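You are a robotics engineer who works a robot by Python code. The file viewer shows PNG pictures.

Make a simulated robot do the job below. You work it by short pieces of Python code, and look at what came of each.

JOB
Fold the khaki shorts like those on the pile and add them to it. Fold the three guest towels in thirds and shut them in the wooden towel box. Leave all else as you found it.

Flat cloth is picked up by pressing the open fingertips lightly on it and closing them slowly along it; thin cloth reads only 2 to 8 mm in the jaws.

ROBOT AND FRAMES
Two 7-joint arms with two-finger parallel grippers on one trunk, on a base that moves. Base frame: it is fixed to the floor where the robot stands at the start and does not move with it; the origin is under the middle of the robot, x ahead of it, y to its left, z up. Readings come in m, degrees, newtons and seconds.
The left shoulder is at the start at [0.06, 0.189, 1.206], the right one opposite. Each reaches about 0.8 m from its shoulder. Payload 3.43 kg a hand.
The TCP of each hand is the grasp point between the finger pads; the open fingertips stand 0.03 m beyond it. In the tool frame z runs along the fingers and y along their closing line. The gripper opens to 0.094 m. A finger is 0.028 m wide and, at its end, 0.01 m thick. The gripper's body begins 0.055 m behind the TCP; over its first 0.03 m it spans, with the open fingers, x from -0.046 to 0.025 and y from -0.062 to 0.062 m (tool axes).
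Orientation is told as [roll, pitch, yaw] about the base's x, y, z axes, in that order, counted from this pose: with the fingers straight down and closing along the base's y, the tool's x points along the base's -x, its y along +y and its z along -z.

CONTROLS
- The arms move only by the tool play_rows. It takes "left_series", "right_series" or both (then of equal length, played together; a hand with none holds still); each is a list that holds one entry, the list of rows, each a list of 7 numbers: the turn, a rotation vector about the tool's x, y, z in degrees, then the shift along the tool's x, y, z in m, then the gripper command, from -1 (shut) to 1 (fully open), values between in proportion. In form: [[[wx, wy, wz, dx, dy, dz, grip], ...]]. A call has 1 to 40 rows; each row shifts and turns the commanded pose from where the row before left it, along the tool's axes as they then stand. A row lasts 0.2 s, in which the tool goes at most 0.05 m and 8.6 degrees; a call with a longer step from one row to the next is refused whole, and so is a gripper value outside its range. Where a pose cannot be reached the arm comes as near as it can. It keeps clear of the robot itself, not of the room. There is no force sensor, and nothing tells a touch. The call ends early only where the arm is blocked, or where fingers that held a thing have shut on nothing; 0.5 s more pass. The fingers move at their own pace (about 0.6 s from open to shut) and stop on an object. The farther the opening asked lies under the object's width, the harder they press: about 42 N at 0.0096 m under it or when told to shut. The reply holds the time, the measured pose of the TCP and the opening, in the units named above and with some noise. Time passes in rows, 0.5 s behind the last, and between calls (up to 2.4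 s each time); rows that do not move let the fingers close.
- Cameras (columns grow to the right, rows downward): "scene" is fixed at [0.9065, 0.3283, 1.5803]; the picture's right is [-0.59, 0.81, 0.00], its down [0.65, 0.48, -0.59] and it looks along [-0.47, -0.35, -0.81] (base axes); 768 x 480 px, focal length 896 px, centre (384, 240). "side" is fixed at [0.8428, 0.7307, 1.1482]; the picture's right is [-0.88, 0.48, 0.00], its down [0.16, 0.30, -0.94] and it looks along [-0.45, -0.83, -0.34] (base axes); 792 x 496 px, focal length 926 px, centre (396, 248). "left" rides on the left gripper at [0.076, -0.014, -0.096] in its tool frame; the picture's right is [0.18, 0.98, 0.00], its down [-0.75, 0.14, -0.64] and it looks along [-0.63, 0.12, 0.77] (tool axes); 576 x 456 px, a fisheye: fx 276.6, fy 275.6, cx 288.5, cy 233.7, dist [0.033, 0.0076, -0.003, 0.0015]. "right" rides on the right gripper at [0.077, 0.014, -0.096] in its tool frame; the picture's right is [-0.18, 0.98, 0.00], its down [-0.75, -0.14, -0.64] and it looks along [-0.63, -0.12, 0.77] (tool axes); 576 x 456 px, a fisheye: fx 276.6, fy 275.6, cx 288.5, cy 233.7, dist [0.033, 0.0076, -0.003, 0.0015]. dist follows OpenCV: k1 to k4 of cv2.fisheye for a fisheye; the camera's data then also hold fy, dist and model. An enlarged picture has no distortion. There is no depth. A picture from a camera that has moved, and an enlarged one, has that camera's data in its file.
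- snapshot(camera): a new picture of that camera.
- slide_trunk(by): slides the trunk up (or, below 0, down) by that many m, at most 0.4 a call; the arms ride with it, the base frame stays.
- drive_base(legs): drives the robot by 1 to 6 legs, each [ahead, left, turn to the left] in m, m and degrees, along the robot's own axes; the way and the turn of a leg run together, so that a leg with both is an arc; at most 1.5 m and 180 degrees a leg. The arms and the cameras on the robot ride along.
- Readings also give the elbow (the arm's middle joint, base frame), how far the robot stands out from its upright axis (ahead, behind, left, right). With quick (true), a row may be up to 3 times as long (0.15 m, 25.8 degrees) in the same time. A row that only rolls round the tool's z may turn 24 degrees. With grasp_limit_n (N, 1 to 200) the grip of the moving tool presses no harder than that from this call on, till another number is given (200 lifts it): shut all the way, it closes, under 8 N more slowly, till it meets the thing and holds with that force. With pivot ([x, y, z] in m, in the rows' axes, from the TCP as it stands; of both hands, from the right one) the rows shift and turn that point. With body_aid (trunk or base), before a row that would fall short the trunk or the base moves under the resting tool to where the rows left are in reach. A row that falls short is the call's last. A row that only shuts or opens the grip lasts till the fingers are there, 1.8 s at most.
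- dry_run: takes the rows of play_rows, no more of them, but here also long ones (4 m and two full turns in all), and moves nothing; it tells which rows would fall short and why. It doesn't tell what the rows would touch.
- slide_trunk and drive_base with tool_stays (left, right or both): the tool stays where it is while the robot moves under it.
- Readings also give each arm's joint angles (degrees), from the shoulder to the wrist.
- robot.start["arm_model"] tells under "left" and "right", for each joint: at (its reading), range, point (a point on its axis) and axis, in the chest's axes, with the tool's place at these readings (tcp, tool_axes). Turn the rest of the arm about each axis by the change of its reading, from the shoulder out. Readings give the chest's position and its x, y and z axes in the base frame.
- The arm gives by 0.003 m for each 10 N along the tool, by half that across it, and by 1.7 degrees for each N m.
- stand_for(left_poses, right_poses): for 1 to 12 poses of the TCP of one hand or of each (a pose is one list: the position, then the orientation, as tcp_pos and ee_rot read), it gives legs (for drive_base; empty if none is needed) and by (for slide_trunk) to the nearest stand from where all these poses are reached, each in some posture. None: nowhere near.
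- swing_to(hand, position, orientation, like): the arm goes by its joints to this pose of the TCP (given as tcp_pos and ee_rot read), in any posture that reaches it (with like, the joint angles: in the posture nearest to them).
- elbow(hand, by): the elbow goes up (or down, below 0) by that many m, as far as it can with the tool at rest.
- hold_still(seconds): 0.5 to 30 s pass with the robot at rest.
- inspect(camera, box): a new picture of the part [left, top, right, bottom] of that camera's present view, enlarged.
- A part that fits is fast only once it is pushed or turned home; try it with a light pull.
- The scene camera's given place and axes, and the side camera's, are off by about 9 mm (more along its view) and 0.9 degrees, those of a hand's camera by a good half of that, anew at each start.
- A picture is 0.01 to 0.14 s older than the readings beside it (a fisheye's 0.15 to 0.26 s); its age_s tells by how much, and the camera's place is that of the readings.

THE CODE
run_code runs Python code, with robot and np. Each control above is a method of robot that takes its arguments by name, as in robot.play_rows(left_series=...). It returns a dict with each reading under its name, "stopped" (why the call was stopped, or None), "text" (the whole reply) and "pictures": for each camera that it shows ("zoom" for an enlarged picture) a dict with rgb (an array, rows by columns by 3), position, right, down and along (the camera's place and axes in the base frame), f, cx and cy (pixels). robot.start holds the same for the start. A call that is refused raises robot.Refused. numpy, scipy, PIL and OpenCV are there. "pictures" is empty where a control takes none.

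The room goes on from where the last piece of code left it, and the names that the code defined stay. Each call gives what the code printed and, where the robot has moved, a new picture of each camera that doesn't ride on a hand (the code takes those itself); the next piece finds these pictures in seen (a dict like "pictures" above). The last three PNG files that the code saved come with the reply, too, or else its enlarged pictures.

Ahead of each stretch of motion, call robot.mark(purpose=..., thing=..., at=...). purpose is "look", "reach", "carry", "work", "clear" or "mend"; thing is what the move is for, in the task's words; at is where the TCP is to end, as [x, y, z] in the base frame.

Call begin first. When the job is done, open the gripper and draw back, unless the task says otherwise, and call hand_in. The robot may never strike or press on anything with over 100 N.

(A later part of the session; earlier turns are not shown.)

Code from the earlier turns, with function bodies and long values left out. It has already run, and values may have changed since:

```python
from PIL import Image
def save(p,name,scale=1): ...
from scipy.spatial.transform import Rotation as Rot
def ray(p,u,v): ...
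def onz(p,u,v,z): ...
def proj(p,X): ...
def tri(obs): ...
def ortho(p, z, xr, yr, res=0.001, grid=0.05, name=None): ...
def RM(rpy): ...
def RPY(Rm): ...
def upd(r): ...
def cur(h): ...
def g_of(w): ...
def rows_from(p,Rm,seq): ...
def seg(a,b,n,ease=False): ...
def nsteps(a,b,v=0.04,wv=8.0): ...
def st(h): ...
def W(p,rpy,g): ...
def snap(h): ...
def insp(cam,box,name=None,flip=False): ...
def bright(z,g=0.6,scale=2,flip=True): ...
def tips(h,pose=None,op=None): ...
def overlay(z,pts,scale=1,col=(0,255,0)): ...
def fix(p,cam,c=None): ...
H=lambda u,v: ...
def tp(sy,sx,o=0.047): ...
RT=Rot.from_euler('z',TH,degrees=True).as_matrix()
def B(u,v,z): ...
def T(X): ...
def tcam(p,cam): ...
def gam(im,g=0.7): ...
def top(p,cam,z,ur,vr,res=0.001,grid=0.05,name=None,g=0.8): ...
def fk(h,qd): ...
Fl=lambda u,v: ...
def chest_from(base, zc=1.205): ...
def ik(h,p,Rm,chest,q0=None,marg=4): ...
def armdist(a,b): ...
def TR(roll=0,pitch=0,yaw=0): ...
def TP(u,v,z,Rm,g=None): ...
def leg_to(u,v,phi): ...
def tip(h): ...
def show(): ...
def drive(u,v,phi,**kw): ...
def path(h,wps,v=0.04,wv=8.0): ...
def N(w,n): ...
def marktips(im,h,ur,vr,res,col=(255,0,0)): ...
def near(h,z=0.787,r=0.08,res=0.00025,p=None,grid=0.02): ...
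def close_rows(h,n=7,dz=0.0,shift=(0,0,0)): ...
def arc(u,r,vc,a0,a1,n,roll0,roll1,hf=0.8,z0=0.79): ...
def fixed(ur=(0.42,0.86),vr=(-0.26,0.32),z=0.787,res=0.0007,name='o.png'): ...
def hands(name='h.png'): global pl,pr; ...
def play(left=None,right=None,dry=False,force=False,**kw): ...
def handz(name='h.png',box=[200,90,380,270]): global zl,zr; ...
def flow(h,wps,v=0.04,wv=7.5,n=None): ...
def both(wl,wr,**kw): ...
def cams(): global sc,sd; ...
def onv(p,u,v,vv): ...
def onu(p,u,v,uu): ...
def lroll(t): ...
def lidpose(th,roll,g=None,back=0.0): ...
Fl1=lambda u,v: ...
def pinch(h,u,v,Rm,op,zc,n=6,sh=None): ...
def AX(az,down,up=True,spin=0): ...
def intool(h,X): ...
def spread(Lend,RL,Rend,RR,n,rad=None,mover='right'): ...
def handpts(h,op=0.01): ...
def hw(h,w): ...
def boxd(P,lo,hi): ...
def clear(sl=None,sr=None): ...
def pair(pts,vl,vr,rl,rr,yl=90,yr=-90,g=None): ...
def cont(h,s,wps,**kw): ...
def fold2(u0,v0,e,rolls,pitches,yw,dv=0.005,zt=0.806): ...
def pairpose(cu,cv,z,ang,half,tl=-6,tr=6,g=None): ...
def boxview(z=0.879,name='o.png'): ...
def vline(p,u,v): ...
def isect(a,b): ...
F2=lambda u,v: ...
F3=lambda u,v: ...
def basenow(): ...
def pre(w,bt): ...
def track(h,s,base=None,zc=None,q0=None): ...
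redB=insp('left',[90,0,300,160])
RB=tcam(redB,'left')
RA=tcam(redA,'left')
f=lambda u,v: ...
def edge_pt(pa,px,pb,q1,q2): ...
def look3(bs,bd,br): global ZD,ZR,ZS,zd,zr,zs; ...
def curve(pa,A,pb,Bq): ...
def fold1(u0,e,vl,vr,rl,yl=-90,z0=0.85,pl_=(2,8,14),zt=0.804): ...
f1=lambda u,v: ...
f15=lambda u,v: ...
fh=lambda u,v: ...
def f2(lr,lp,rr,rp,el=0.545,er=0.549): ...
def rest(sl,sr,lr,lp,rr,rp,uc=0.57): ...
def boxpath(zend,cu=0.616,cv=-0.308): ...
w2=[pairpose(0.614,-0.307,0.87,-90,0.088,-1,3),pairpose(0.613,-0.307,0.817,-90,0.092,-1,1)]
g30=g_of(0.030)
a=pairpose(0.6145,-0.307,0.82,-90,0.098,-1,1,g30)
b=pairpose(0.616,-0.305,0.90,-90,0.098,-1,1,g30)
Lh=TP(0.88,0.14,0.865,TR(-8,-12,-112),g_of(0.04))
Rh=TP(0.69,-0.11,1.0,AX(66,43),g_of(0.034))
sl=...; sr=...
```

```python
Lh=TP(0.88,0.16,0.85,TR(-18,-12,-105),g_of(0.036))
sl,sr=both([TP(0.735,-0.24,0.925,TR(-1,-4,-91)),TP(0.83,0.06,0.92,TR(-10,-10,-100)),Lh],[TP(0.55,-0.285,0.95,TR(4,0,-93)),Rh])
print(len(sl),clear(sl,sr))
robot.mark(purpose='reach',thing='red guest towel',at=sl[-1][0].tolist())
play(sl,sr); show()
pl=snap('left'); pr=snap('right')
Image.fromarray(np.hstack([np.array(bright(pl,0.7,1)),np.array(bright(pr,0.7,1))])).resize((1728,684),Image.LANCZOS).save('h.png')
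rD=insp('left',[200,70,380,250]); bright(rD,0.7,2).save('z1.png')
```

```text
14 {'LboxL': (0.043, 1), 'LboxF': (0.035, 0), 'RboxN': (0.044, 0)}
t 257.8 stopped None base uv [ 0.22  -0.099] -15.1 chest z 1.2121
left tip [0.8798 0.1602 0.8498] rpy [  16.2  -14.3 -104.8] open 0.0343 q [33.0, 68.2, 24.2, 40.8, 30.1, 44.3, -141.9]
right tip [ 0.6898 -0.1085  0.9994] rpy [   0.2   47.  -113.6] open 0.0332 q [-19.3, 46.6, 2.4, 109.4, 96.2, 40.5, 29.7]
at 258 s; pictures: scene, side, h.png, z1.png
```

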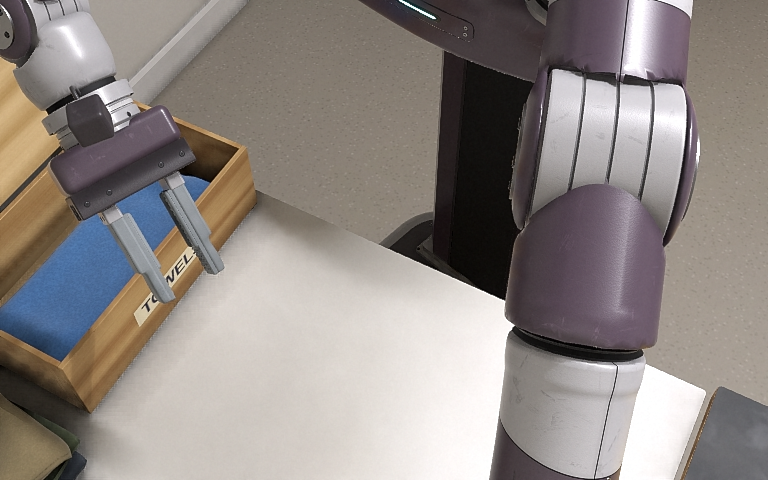

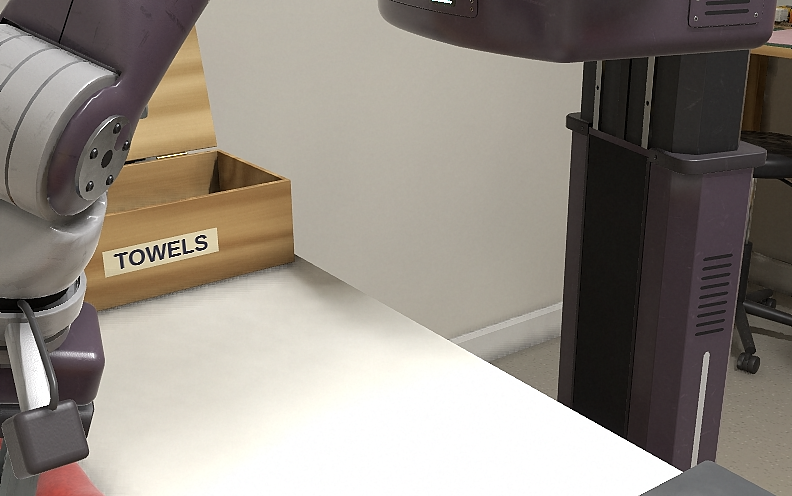

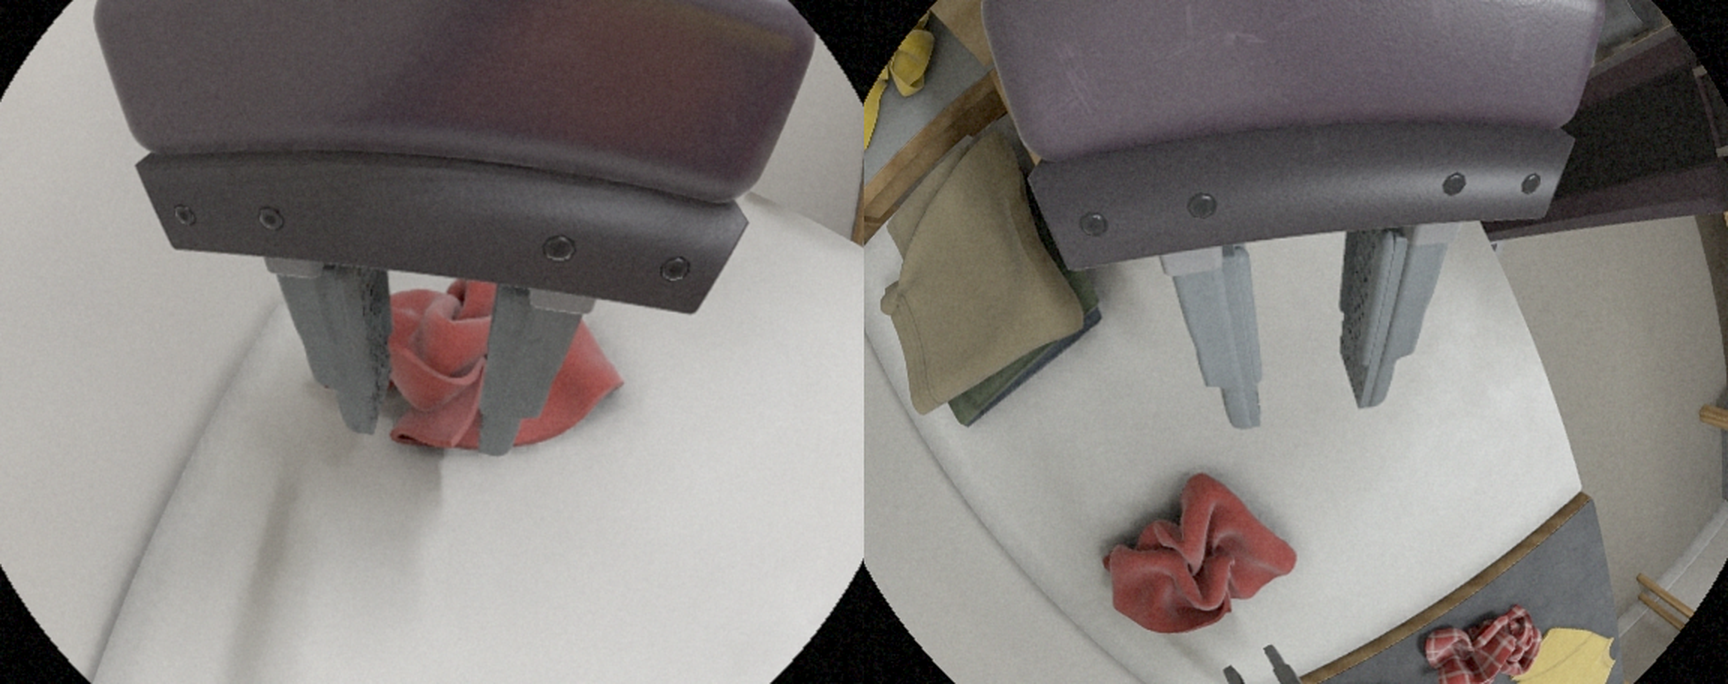

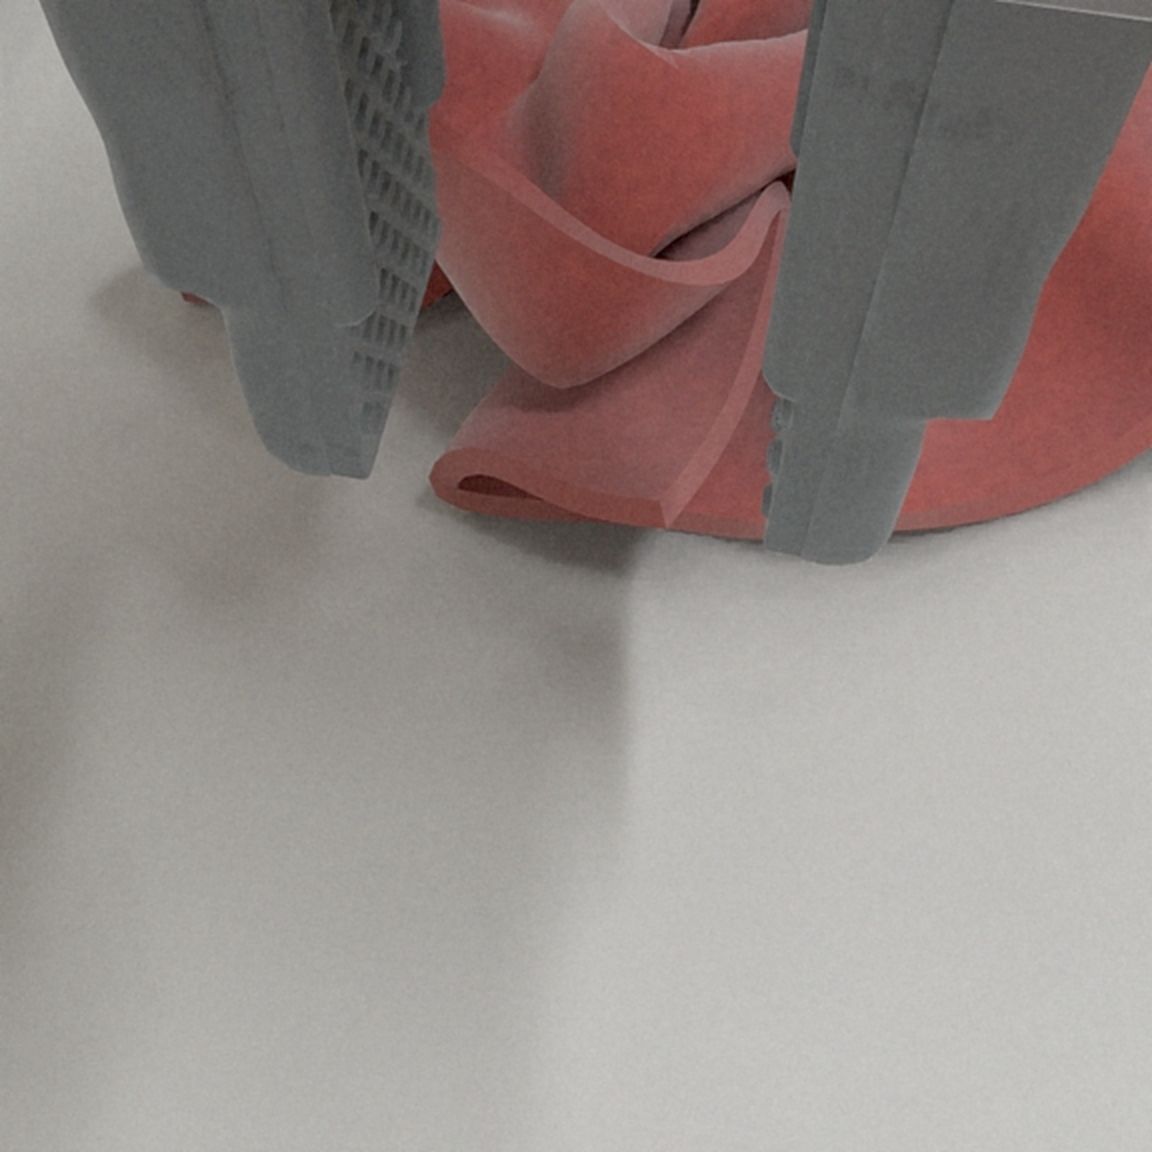

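```python
RD=tcam(rD,'left'); rE=insp('right',[295,20,375,100]); RE=tcam(rE,'right'); bright(rE,0.7,1).save('h.png')
g2=lambda u,v:(H(u,v))
print('corner top',tri([(RD,*Fl(664,499)),(RB,*f(610,386))]),'fold',tri([(RD,*Fl(440,468)),(RB,*f(673,280))]))
h2=lambda L:[H(*p) for p in L]
print('e1'); curve(RD,h2([(700,445),(735,370),(760,280)]),RB,[(612,386),(660,440),(700,480),(745,515)])
print('wall'); curve(RD,h2([(730,250),(680,262),(600,235),(520,180)]),RB,[(745,512),(715,475),(692,435),(688,385),(703,345),(725,310),(745,270),(790,220)])
print('main edge'); [print(onz(RD,*Fl(*p),0.787).round(4)) for p in((500,500),(560,510),(700,520),(760,522),(900,517),(1050,485))];
print('belly',[ (RD['position']+ray(RD,*Fl(563,386))[1]*t).round(3) for t in (0.22,0.23,0.24)], RD['position'])
```

```text
corner top (array([0.8808, 0.13  , 0.8002]), [0.0015, 0.0015]) fold (array([0.9151, 0.109 , 0.791 ]), [0.0022, 0.0022])
e1
(349.75, 222.25) [653. 433.] (array([0.8749, 0.1138, 0.7919]), [0.0001, 0.0001])
(367.25, 184.75) [692. 472.] (array([0.8686, 0.101 , 0.7927]), [0.0, 0.0])
(379.75, 139.75) [745. 515.] (array([0.8628, 0.0852, 0.7952]), [0.0, 0.0])
wall
(364.75, 124.75) [728. 492.] (array([0.866 , 0.0926, 0.808 ]), [0.0, 0.0])
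(339.75, 130.75) [699. 447.] (array([0.8726, 0.1025, 0.8154]), [0.0, 0.0])
(299.75, 117.25) [689. 395.] (array([0.8817, 0.1074, 0.8262]), [0.0, 0.0])
(259.75, 89.75) [700. 352.] (array([0.8902, 0.1057, 0.8359]), [0.0, 0.0])
main edge
[0.9047 0.1134 0.787 ]
[0.8959 0.117  0.787 ]
[0.8763 0.1227 0.787 ]
[0.8683 0.1246 0.787 ]
[0.85   0.1274 0.787 ]
[0.8301 0.1259 0.787 ]
belly [array([0.893, 0.106, 0.8  ]), array([0.894, 0.099, 0.793]), array([0.896, 0.092, 0.786])] [0.85859307 0.26573317 0.94750317]
at 258 s; pictures: h.png
```

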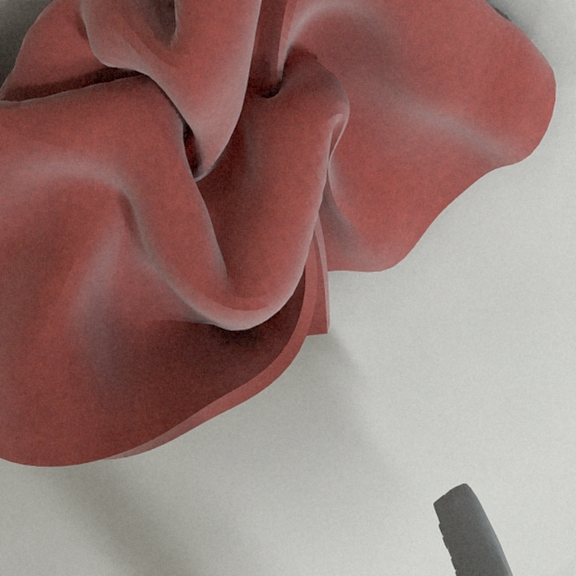

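```python
rF=insp('right',[345,30,435,120]); bright(rF,0.7,1).save('h.png')
for roll,pit in((-12,0),(-12,-4),(-5,0),(0,0)):
    Rm=RT@Rot.from_euler('z',-22,degrees=True).as_matrix()@RT.T@TR(roll,pit,-90)
    s=flow('left',[TP(0.888,0.118,0.79,Rm)]); print(roll,pit,track('left',s)[-1][:2],play(s,None,dry=True)[:200])
```

```text
-12 0 (array([  24.,   99.,  -12.,   42.,   12.,   51., -128.]), 25.4) left hand would fall short: row 2, 3 (row 2: joint 6 at its end (1 is at the shoulder); short by 0.01 m and 2.0 degrees; no clear posture reaches the last pose from here; it does with the base 0.1 m a
-12 -4 (array([  25.,   99.,  -12.,   41.,   15.,   51., -131.]), 16.1) left hand would fall short: row 3 (row 3: joint 6 at its end (1 is at the shoulder); short by 0.022 m and 5.0 degrees; no clear posture reaches the last pose from here; it does with the base 0.1 m ahe
-5 0 (array([  22.,   99.,  -12.,   41.,    5.,   51., -122.]), 14.4) left hand would fall short: row 3 (row 3: joint 6 at its end (1 is at the shoulder); short by 0.02 m and 5.0 degrees; no clear posture reaches the last pose from here; it does with the base 0.1 m ahea
0 0 (array([  20.,  100.,  -12.,   40.,    0.,   51., -117.]), 7.5) every row is in reach
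at 258 s; pictures: scene, side, h.png
```

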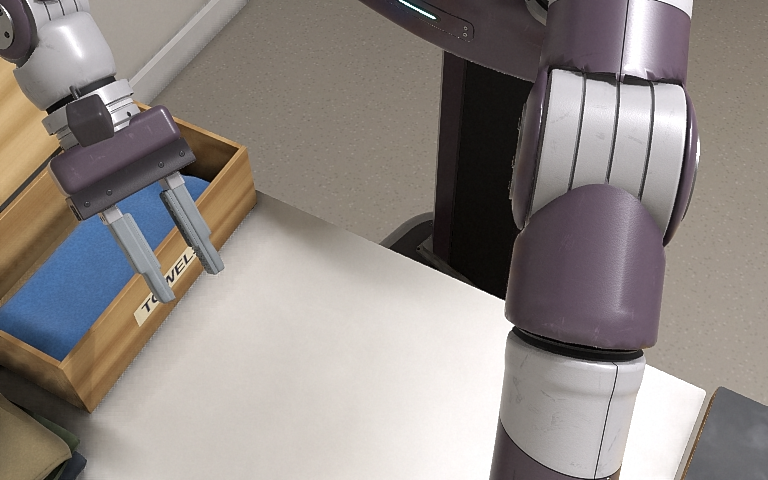

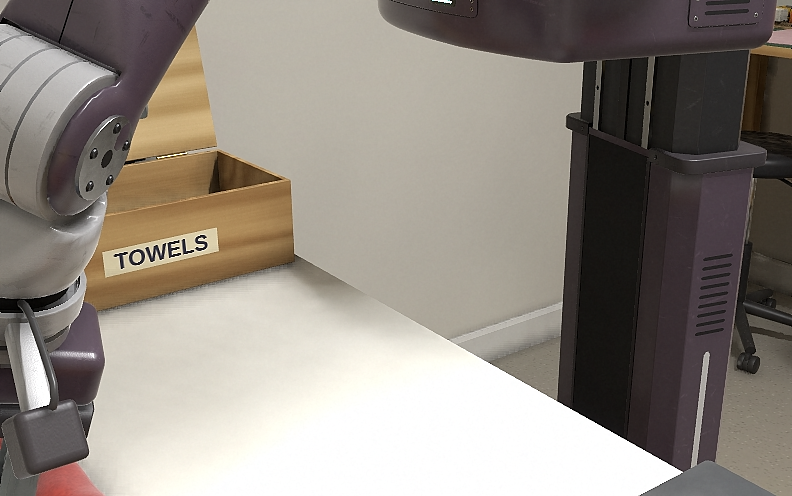

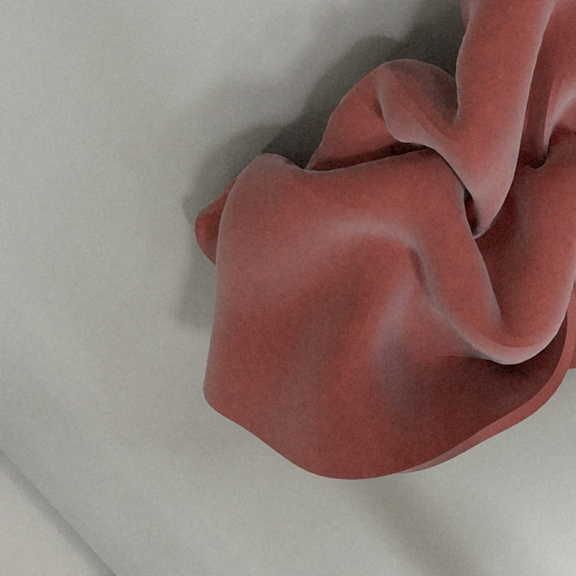

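```python
C=np.array([0.881,0.130]); yw=-116
bdir=np.array([np.cos(np.radians(yw+90)),np.sin(np.radians(yw+90))]); adir=np.array([bdir[1],-bdir[0]]); print(bdir,adir)
def fp(a,b,z,roll=0,g=None):
    Rm=RT@Rot.from_euler('z',yw+90,degrees=True).as_matrix()@RT.T@TR(roll,0,-90)
    return TP(*(C+a*adir+b*bdir),z,Rm,g)
for zc in(1.212,1.25,1.28):
    print(zc,[ (x[0][[3,5]].tolist(),x[1]) for x in track('left',[fp(0.002,0.009,0.81,-3),fp(0.002,0.009,0.79,-3),fp(0.002,0.023,0.79,-3)],zc=zc)])
s=flow('left',[fp(-0.004,0.009,0.81),fp(0.002,0.009,0.79),fp(0.002,0.023,0.79)]); print(play(s,None,dry=True))
# folding poses from this stand
def tst(du,dv,yl,zc):
    L=[TP(0.76+du,.135+dv,1.093,TR(-20,-19,yl)),TP(0.69+du,.135+dv,1.06,TR(-20,-15,yl)),TP(0.6+du,.135+dv,.99,TR(-20,-9,yl)),TP(0.545+du,.135+dv,.9,TR(-20,-3,yl)),TP(0.528+du,.135+dv,.85,TR(-20,0,yl)),TP(.596+du,.13+dv,.805,TR(-20,13,yl)),TP(.71+du,.125+dv,.785,TR(-11,0,yl))]
    R_=[TP(0.76+du,-.075+dv,1.093,TR(4,-19,-90)),TP(0.69+du,-.075+dv,1.06,TR(3,-15,-90)),TP(0.6+du,-.075+dv,.99,TR(1,-9,-90)),TP(0.545+du,-.075+dv,.9,TR(-1,-3,-90)),TP(0.528+du,-.075+dv,.85,TR(-2,0,-90)),TP(.585+du,-.085+dv,.805,TR(-7,9,-90)),TP(.715+du,-.083+dv,.785,TR(10,0,-90))]
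    print(du,dv,yl,zc); print(' L',[(x[0][3:].astype(int).tolist(),x[1]) for x in track('left',L,zc=zc,q0=[25,10,40,80,35,40,-130 if yl<0 else 50])]); print(' R',[(x[0][3:].astype(int).tolist(),x[1]) for x in track('right',R_,zc=zc,q0=[-19,37,-9,100,-4,32,113])])
tst(0.03,-0.03,-90,1.212); tst(0.03,-0.03,90,1.212); tst(0.03,-0.03,-90,1.26)
```

```text
[ 0.89879405 -0.43837115] [-0.43837115 -0.89879405]
1.212 [([44.0, 51.0], 11.3), ([40.0, 51.0], 12.6), ([37.0, 51.0], 18.5)]
1.25 [([36.0, 51.0], 14.3), ([32.0, 51.0], 17.1), ([29.0, 51.0], 23.7)]
1.28 [([29.0, 51.0], 18.9), ([24.0, 51.0], 23.3), ([22.0, 51.0], 30.5)]
left hand would fall short: row 4, 5 (row 4: joint 6 at its end (1 is at the shoulder); short by 0.008 m and 2.0 degrees; no clear posture reaches the last pose from here; it does with the base 0.1 m ahead and 0.0 to the left; it does with the tool turned by [13.0, -27.0, 0.0] degrees about the base axes; with body_aid the robot looks for a place from which the rows are in reach)
0.03 -0.03 -90 1.212
 L [([79, 36, 43, -128], 0.0), ([90, 38, 40, -136], 0.0), ([99, 42, 33, -149], 0.0), ([92, 47, 27, -161], 0.0), ([84, 49, 24, -165], 0.0), ([64, 24, 38, -131], 0.0), ([54, 23, 29, -120], 0.0)]
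 R [([74, -4, 45, 113], 0.0), ([92, -5, 36, 117], 0.0), ([106, -8, 25, 124], 0.0), ([107, -8, 17, 128], 0.0), ([103, -7, 15, 127], 0.0), ([77, -3, 39, 120], 0.0), ([49, 14, 44, 96], 0.0)]
0.03 -0.03 90 1.212
 L [([79, 36, 43, 52], 0.0), ([90, 38, 40, 44], 0.0), ([99, 42, 33, 31], 0.0), ([92, 47, 27, 19], 0.0), ([84, 49, 24, 15], 0.0), ([64, 24, 38, 49], 0.0), ([54, 23, 29, 60], 0.0)]
 R [([74, -4, 45, 113], 0.0), ([92, -5, 36, 117], 0.0), ([106, -8, 25, 124], 0.0), ([107, -8, 17, 128], 0.0), ([103, -7, 15, 127], 0.0), ([77, -3, 39, 120], 0.0), ([49, 14, 44, 96], 0.0)]
0.03 -0.03 -90 1.26
 L [([78, 41, 38, -134], 0.0), ([87, 44, 35, -143], 0.0), ([92, 49, 29, -157], 0.0), ([82, 54, 24, -168], 0.0), ([71, 52, 23, -168], 0.0), ([54, 24, 38, -132], 0.0), ([44, 23, 29, -120], 0.0)]
 R [([77, -4, 38, 114], 0.0), ([92, -6, 30, 118], 0.0), ([105, -10, 19, 126], 0.0), ([103, -11, 12, 131], 0.0), ([98, -8, 11, 129], 0.0), ([70, -4, 38, 120], 0.0), ([31, 13, 50, 97], 0.0)]
at 258 s; pictures: scene, side
```

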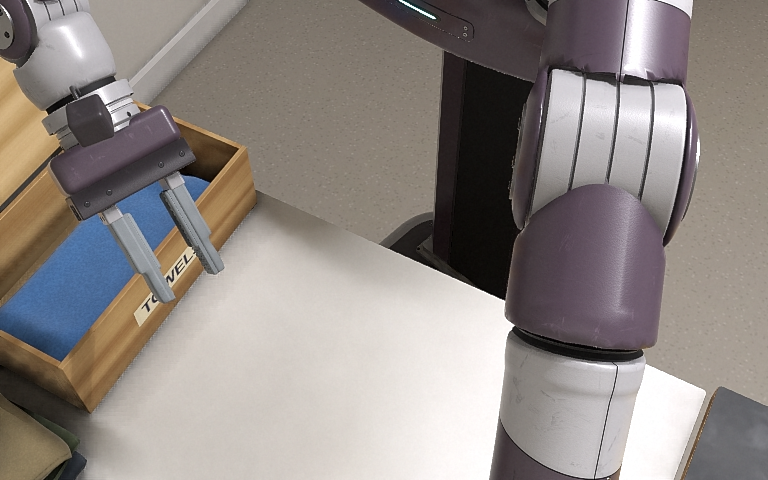

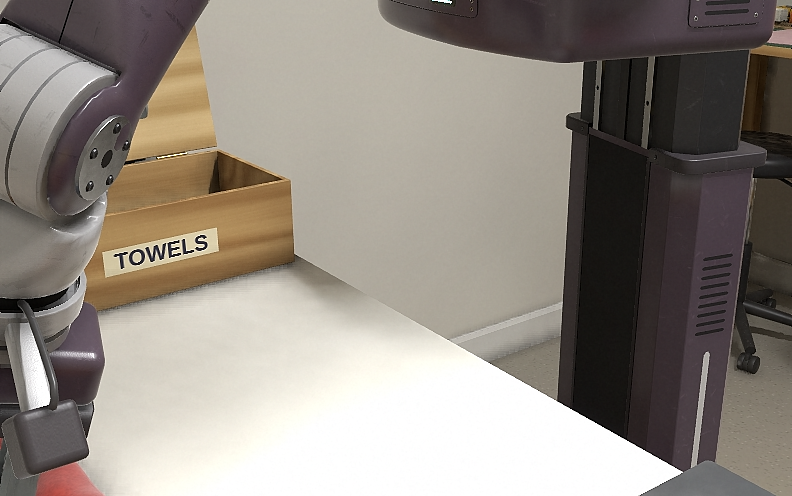

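```python
BX=(0.25,-0.08,-15)
for nm,ws,h,q0 in(('pinch',[fp(0.002,0.009,0.81,-8),fp(0.002,0.023,0.79,-8)],'left',None),('boxL',[w[0] for w in boxpath(0.83)],'left',[-25,60,10,60,0,50,-45]),('boxR',[w[1] for w in boxpath(0.83)],'right',[-14,40,0,135,10,4,70])):
    print(nm,[(x[0].astype(int).tolist(),x[1]) for x in track(h,ws,base=BX,q0=q0)])
robot.mark(purpose='reach',thing='red guest towel',at=fp(0.002,0.009,0.79)[0].tolist())
drive(*BX); show()
rG=insp('left',[180,70,360,250]); RG=tcam(rG,'left'); bright(rG,0.7,2).save('z1.png')
```

```text
pinch [([22, 93, -12, 52, 9, 51, -128], 5.0), ([21, 97, -12, 45, 8, 51, -127], 11.0)]
boxL [([-24, 44, 19, 81, 4, 38, -35], 0.0), ([-33, 61, 10, 61, 1, 49, -43], 0.0), ([-33, 69, 10, 56, 1, 47, -43], 0.0), ([-33, 76, 9, 50, 1, 46, -43], 0.0)]
boxR [([-18, 40, -4, 143, -22, -5, 94], 0.0), ([-9, 42, -2, 142, -4, -8, 88], 0.0), ([-8, 52, 1, 137, -2, -14, 85], 0.0), ([-9, 60, 2, 131, 0, -14, 84], 0.0)]
t 259.2 stopped None base uv [ 0.25  -0.077] -14.9 chest z 1.2121
left tip [0.9109 0.1812 0.8478] rpy [  16.1  -14.5 -104.7] open 0.0343 q [33.0, 68.4, 24.1, 40.6, 30.1, 44.4, -141.8]
right tip [ 0.7226 -0.0881  0.9988] rpy [ 1.000e-01  4.690e+01 -1.135e+02] open 0.0332 q [-19.3, 46.7, 2.3, 109.2, 95.9, 40.5, 29.9]
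at 259 s; pictures: scene, side, z1.png
```

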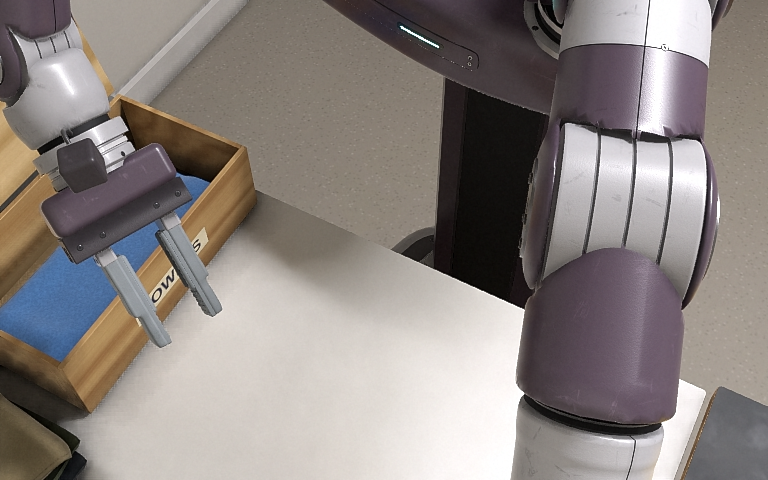

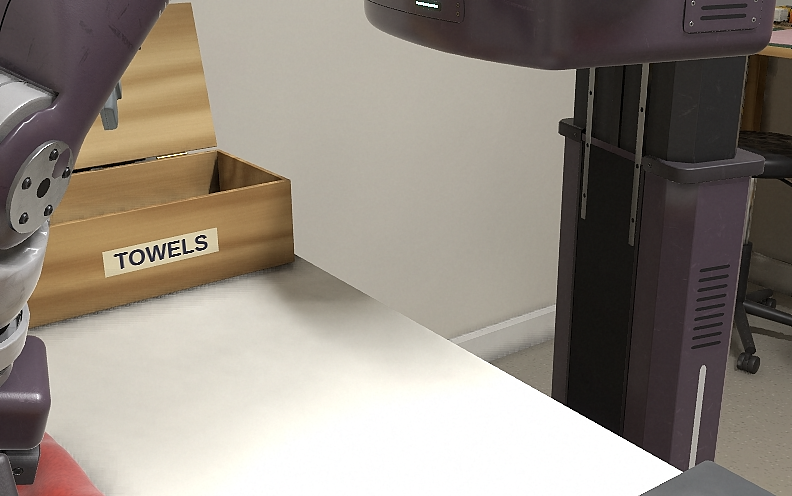

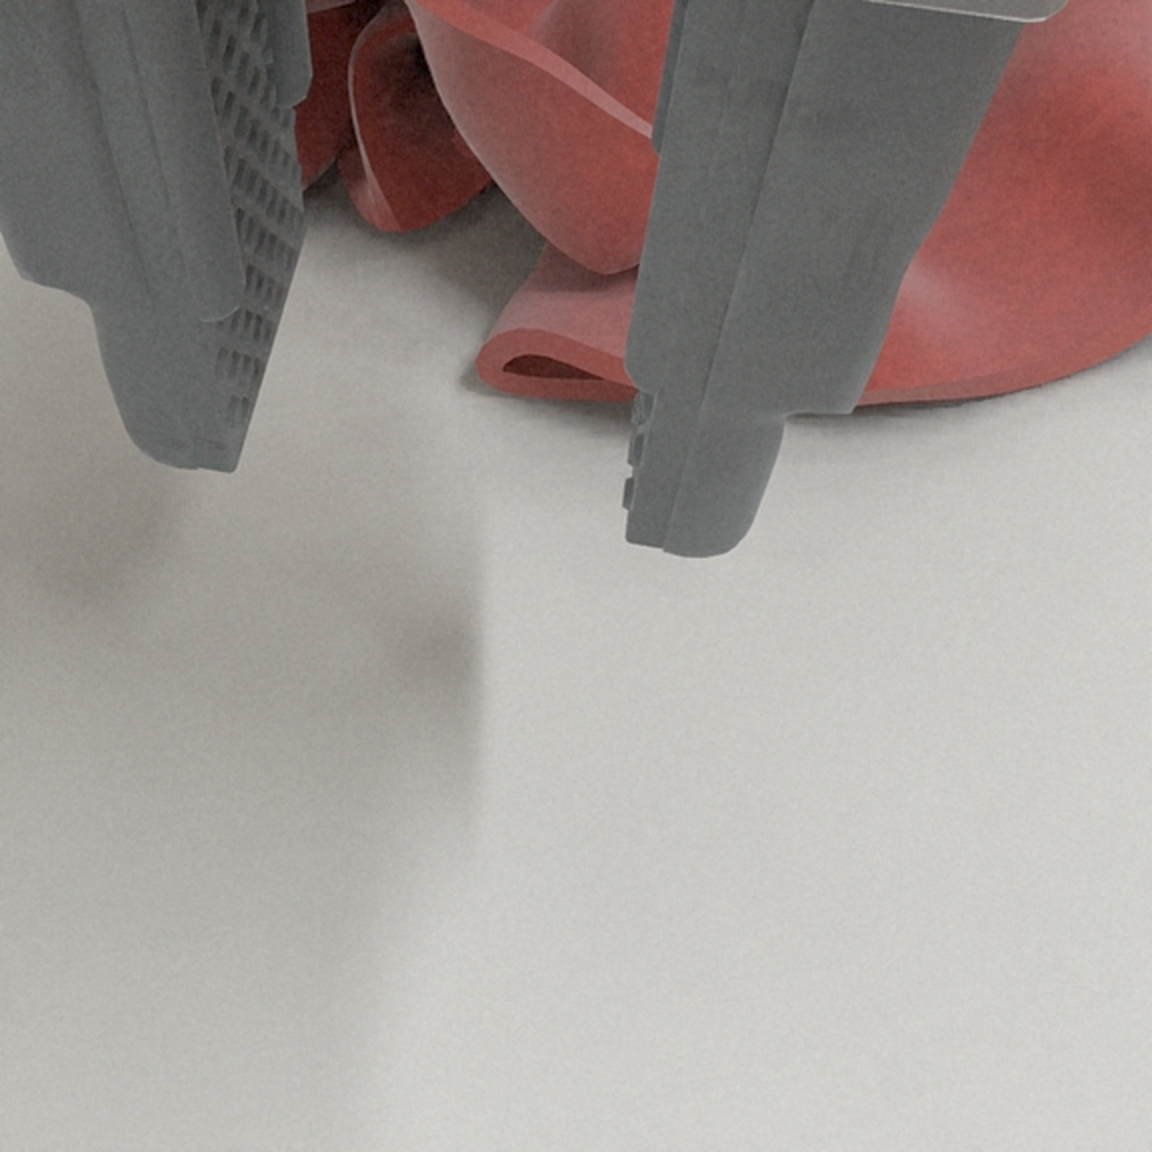

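```python
s=flow('left',[fp(-0.012,0.009,0.815,-5,g_of(0.031)),fp(-0.001,0.008,0.803,-3)],v=0.022,wv=6)
s2=s+cont('left',s,[fp(0.002,0.008,0.79,-3),fp(0.002,0.022,0.79,-3)])
print(len(s),play(s2,None,dry=True))
robot.mark(purpose='reach',thing='red guest towel',at=fp(0.002,0.008,0.79)[0].tolist())
play(s,None); show()
rH=insp('left',[215,105,365,255]); RH=tcam(rH,'left'); bright(rH,0.7,2).save('z1.png')
```

```text
5 every row is in reach
t 261.1 stopped None base uv [ 0.25  -0.077] -14.9 chest z 1.2118
left tip [0.8865 0.127  0.8047] rpy [-1.00e-01 -2.70e+00 -1.16e+02] open 0.0313 q [20.2, 78.8, 13.7, 40.7, 3.1, 48.1, -123.2]
right tip [ 0.7205 -0.0892  0.9997] rpy [   0.2   47.  -113.5] open 0.0332 q [-19.3, 46.6, 2.3, 109.3, 96.1, 40.5, 29.8]
at 261 s; pictures: scene, side, z1.png
```

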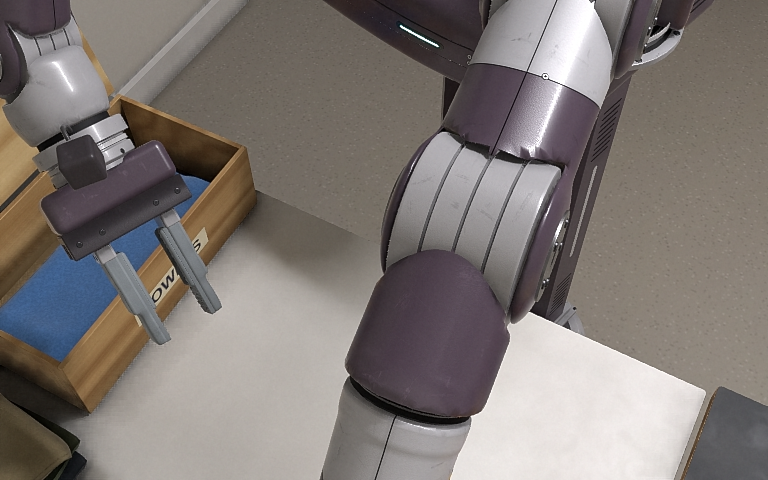

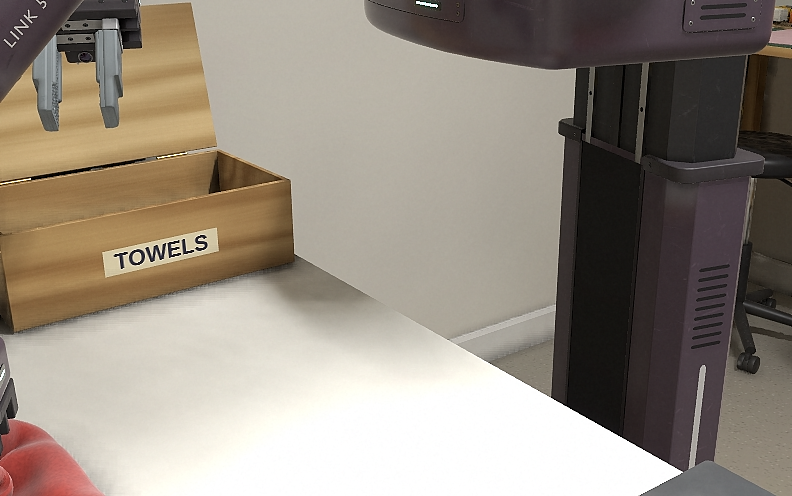

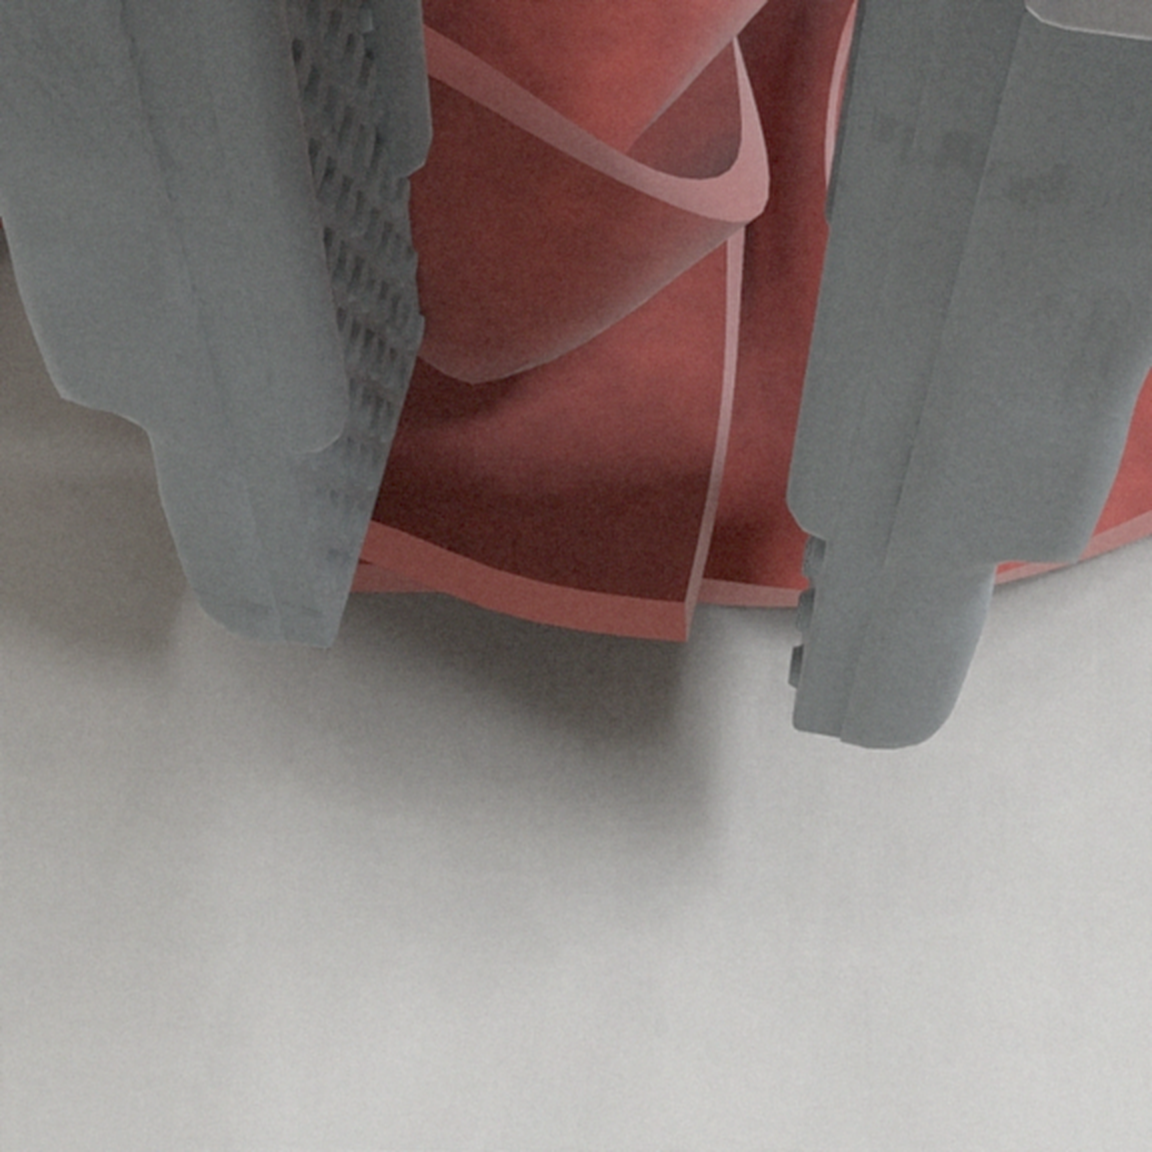

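```python
def ab(X): d=X[:2]-tip('left')[:2]; return np.array([d@adir,d@bdir,X[2]]).round(4)
for nm,a,b in(('top',(686,603),(664,499)),('bot',(687,641),(667,526)),('belly',(472,382),(563,386))):
    X,e=tri([(RH,*Fl(*a)),(RD,*Fl(*b))]); print(nm,X,e,ab(X))
X,e=tri([(RH,*Fl(686,603)),(RB,*f(610,386))]); print('topB',X,e,ab(X))
X,e=tri([(RH,*Fl(686,603)),(RA,*f(755,201))]); print('topA',X,e,ab(X))
for z in(0.793,0.796,0.799): print(z,ab(onz(RH,*Fl(686,603),z)),ab(onz(RH,*Fl(728,300),z)),ab(onz(RH,*Fl(375,520),z)))
print('main',ab(onz(RH,*Fl(750,583),0.788)),ab(onz(RH,*Fl(380,565),0.788)))
for z in(0.815,0.825,0.835): print('wall',ab(onz(RH,*Fl(740,218),z)),ab(onz(RH,*Fl(560,150),z)),ab(onz(RH,*Fl(430,75),z)))
print('finger corners',ab(onz(RH,*Fl(330,645),0.804)),ab(onz(RH,*Fl(794,728),0.804)))
```

```text
top [0.8794 0.1333 0.8026] [0.0009, 0.0009] [-0.0026 -0.0092  0.8026]
bot [0.8797 0.1348 0.7994] [0.0008, 0.0008] [-0.0041 -0.0096  0.7994]
belly [0.8911 0.1137 0.8067] [0.0002, 0.0002] [0.0099 0.0099 0.8067]
topB [0.8809 0.1311 0.7991] [0.0019, 0.0019] [-0.0013 -0.0069  0.7991]
topA [0.8811 0.1303 0.7984] [0.0024, 0.0024] [-6.000e-04 -6.300e-03  7.984e-01]
0.793 [ 0.0018 -0.0086  0.793 ] [ 0.0323 -0.0078  0.793 ] [0.0044 0.0172 0.793 ]
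0.796 [ 1.00e-04 -8.70e-03  7.96e-01] [ 0.0299 -0.0079  0.796 ] [0.0027 0.0165 0.796 ]
0.799 [-0.0016 -0.0087  0.799 ] [ 0.0275 -0.008   0.799 ] [0.0009 0.0158 0.799 ]
main [ 0.0075 -0.0133  0.788 ] [0.0033 0.0168 0.788 ]
wall [ 0.023  -0.0084  0.815 ] [0.0272 0.0066 0.815 ] [0.0333 0.0187 0.815 ]
wall [ 0.0143 -0.0088  0.825 ] [0.0182 0.0049 0.825 ] [0.0238 0.0159 0.825 ]
wall [ 0.0057 -0.0091  0.835 ] [0.0092 0.0032 0.835 ] [0.0142 0.0132 0.835 ]
finger corners [-0.0125  0.0153  0.804 ] [-0.0125 -0.0176  0.804 ]
at 261 s; pictures: none, as the robot has not moved
```

```python
s=flow('left',[fp(0.0,0.009,0.7895,-3)],n=2)
play(s,None); show()
rH=insp('left',[215,105,365,255]); RH=tcam(rH,'left'); bright(rH,0.7,2).save('z1.png')
```

```text
t 261.9 stopped None base uv [ 0.25  -0.077] -14.9 chest z 1.2118
left tip [0.8868 0.126  0.7915] rpy [   0.    -2.7 -116. ] open 0.0316 q [20.1, 81.7, 12.8, 38.6, 3.1, 48.2, -123.1]
right tip [ 0.7206 -0.0892  0.9997] rpy [   0.2   47.  -113.5] open 0.0332 q [-19.3, 46.6, 2.3, 109.3, 96.1, 40.5, 29.8]
at 262 s; pictures: scene, side, z1.png
```

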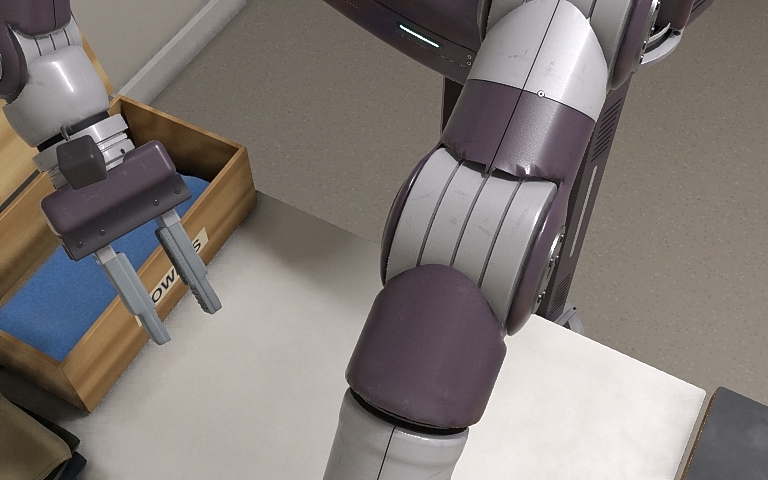

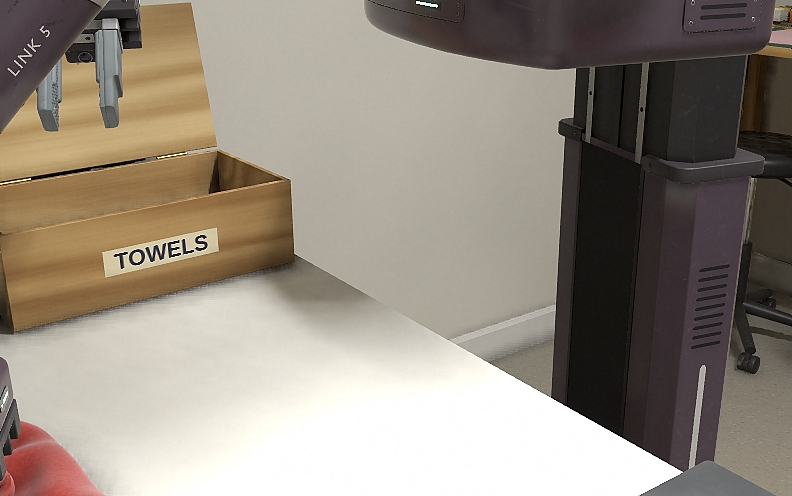

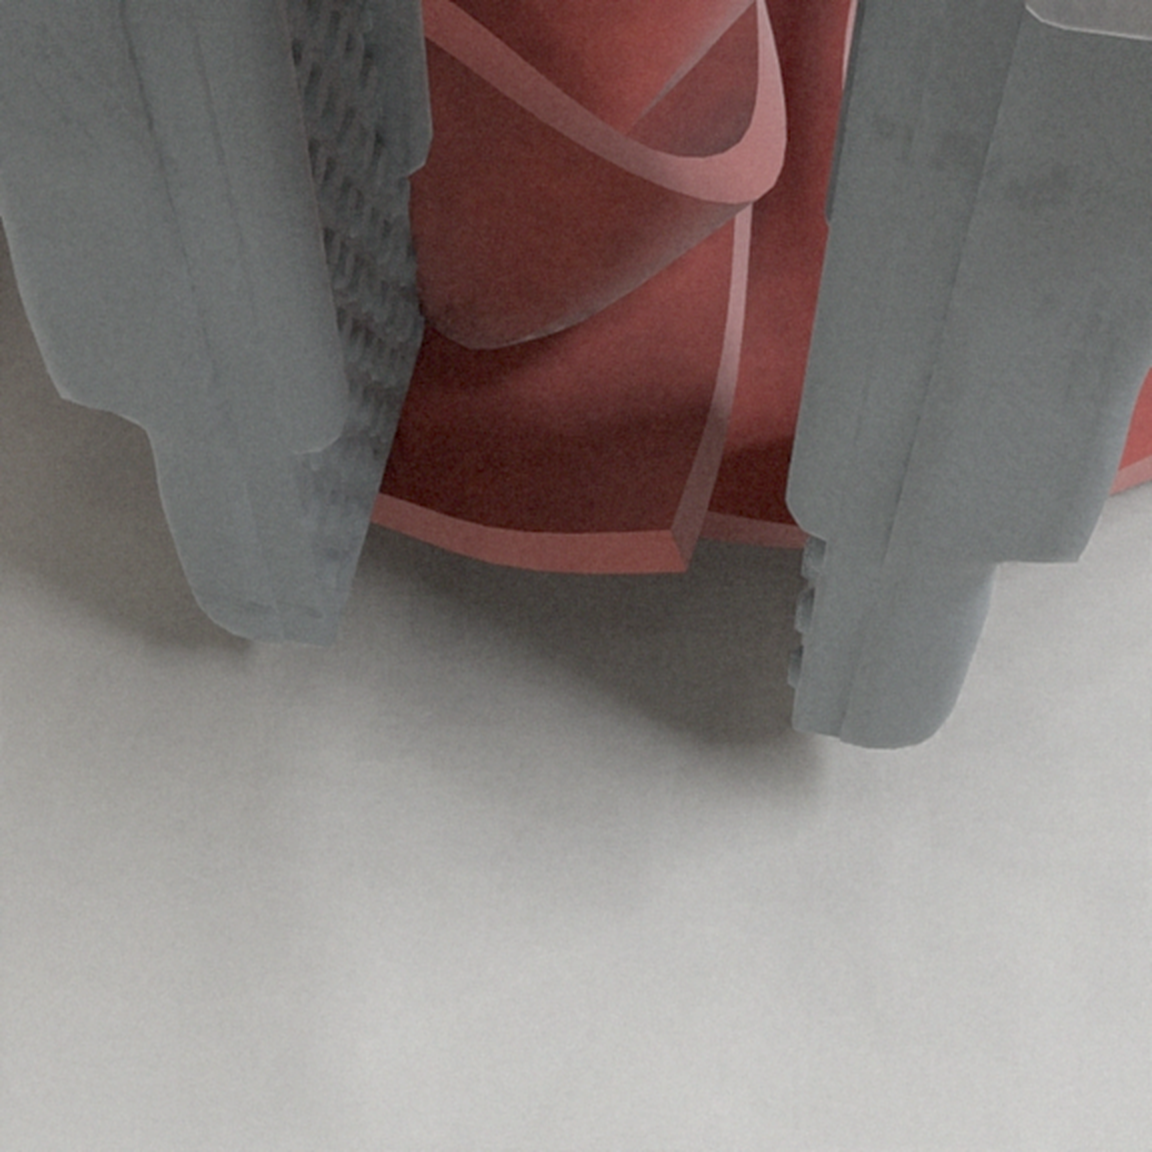

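```python
s=close_rows('left',5,0.0,(*(0.0135*bdir),0))[:-1]
play(s,None); show()
rH=insp('left',[215,105,365,255]); RH=tcam(rH,'left'); bright(rH,0.7,2).save('z1.png')
```

```text
!! left off by [-0.0022 -0.0006  0.0033]
t 263.3 stopped None base uv [ 0.25  -0.077] -14.9 chest z 1.2119
left tip [0.8991 0.1199 0.7928] rpy [   0.    -2.8 -116. ] open 0.003 q [19.4, 86.9, 8.4, 33.4, 3.0, 52.6, -122.2]
right tip [ 0.7203 -0.0891  0.9998] rpy [   0.3   47.  -113.5] open 0.0332 q [-19.3, 46.6, 2.3, 109.3, 96.0, 40.5, 29.9]
at 263 s; pictures: scene, side, z1.png
```

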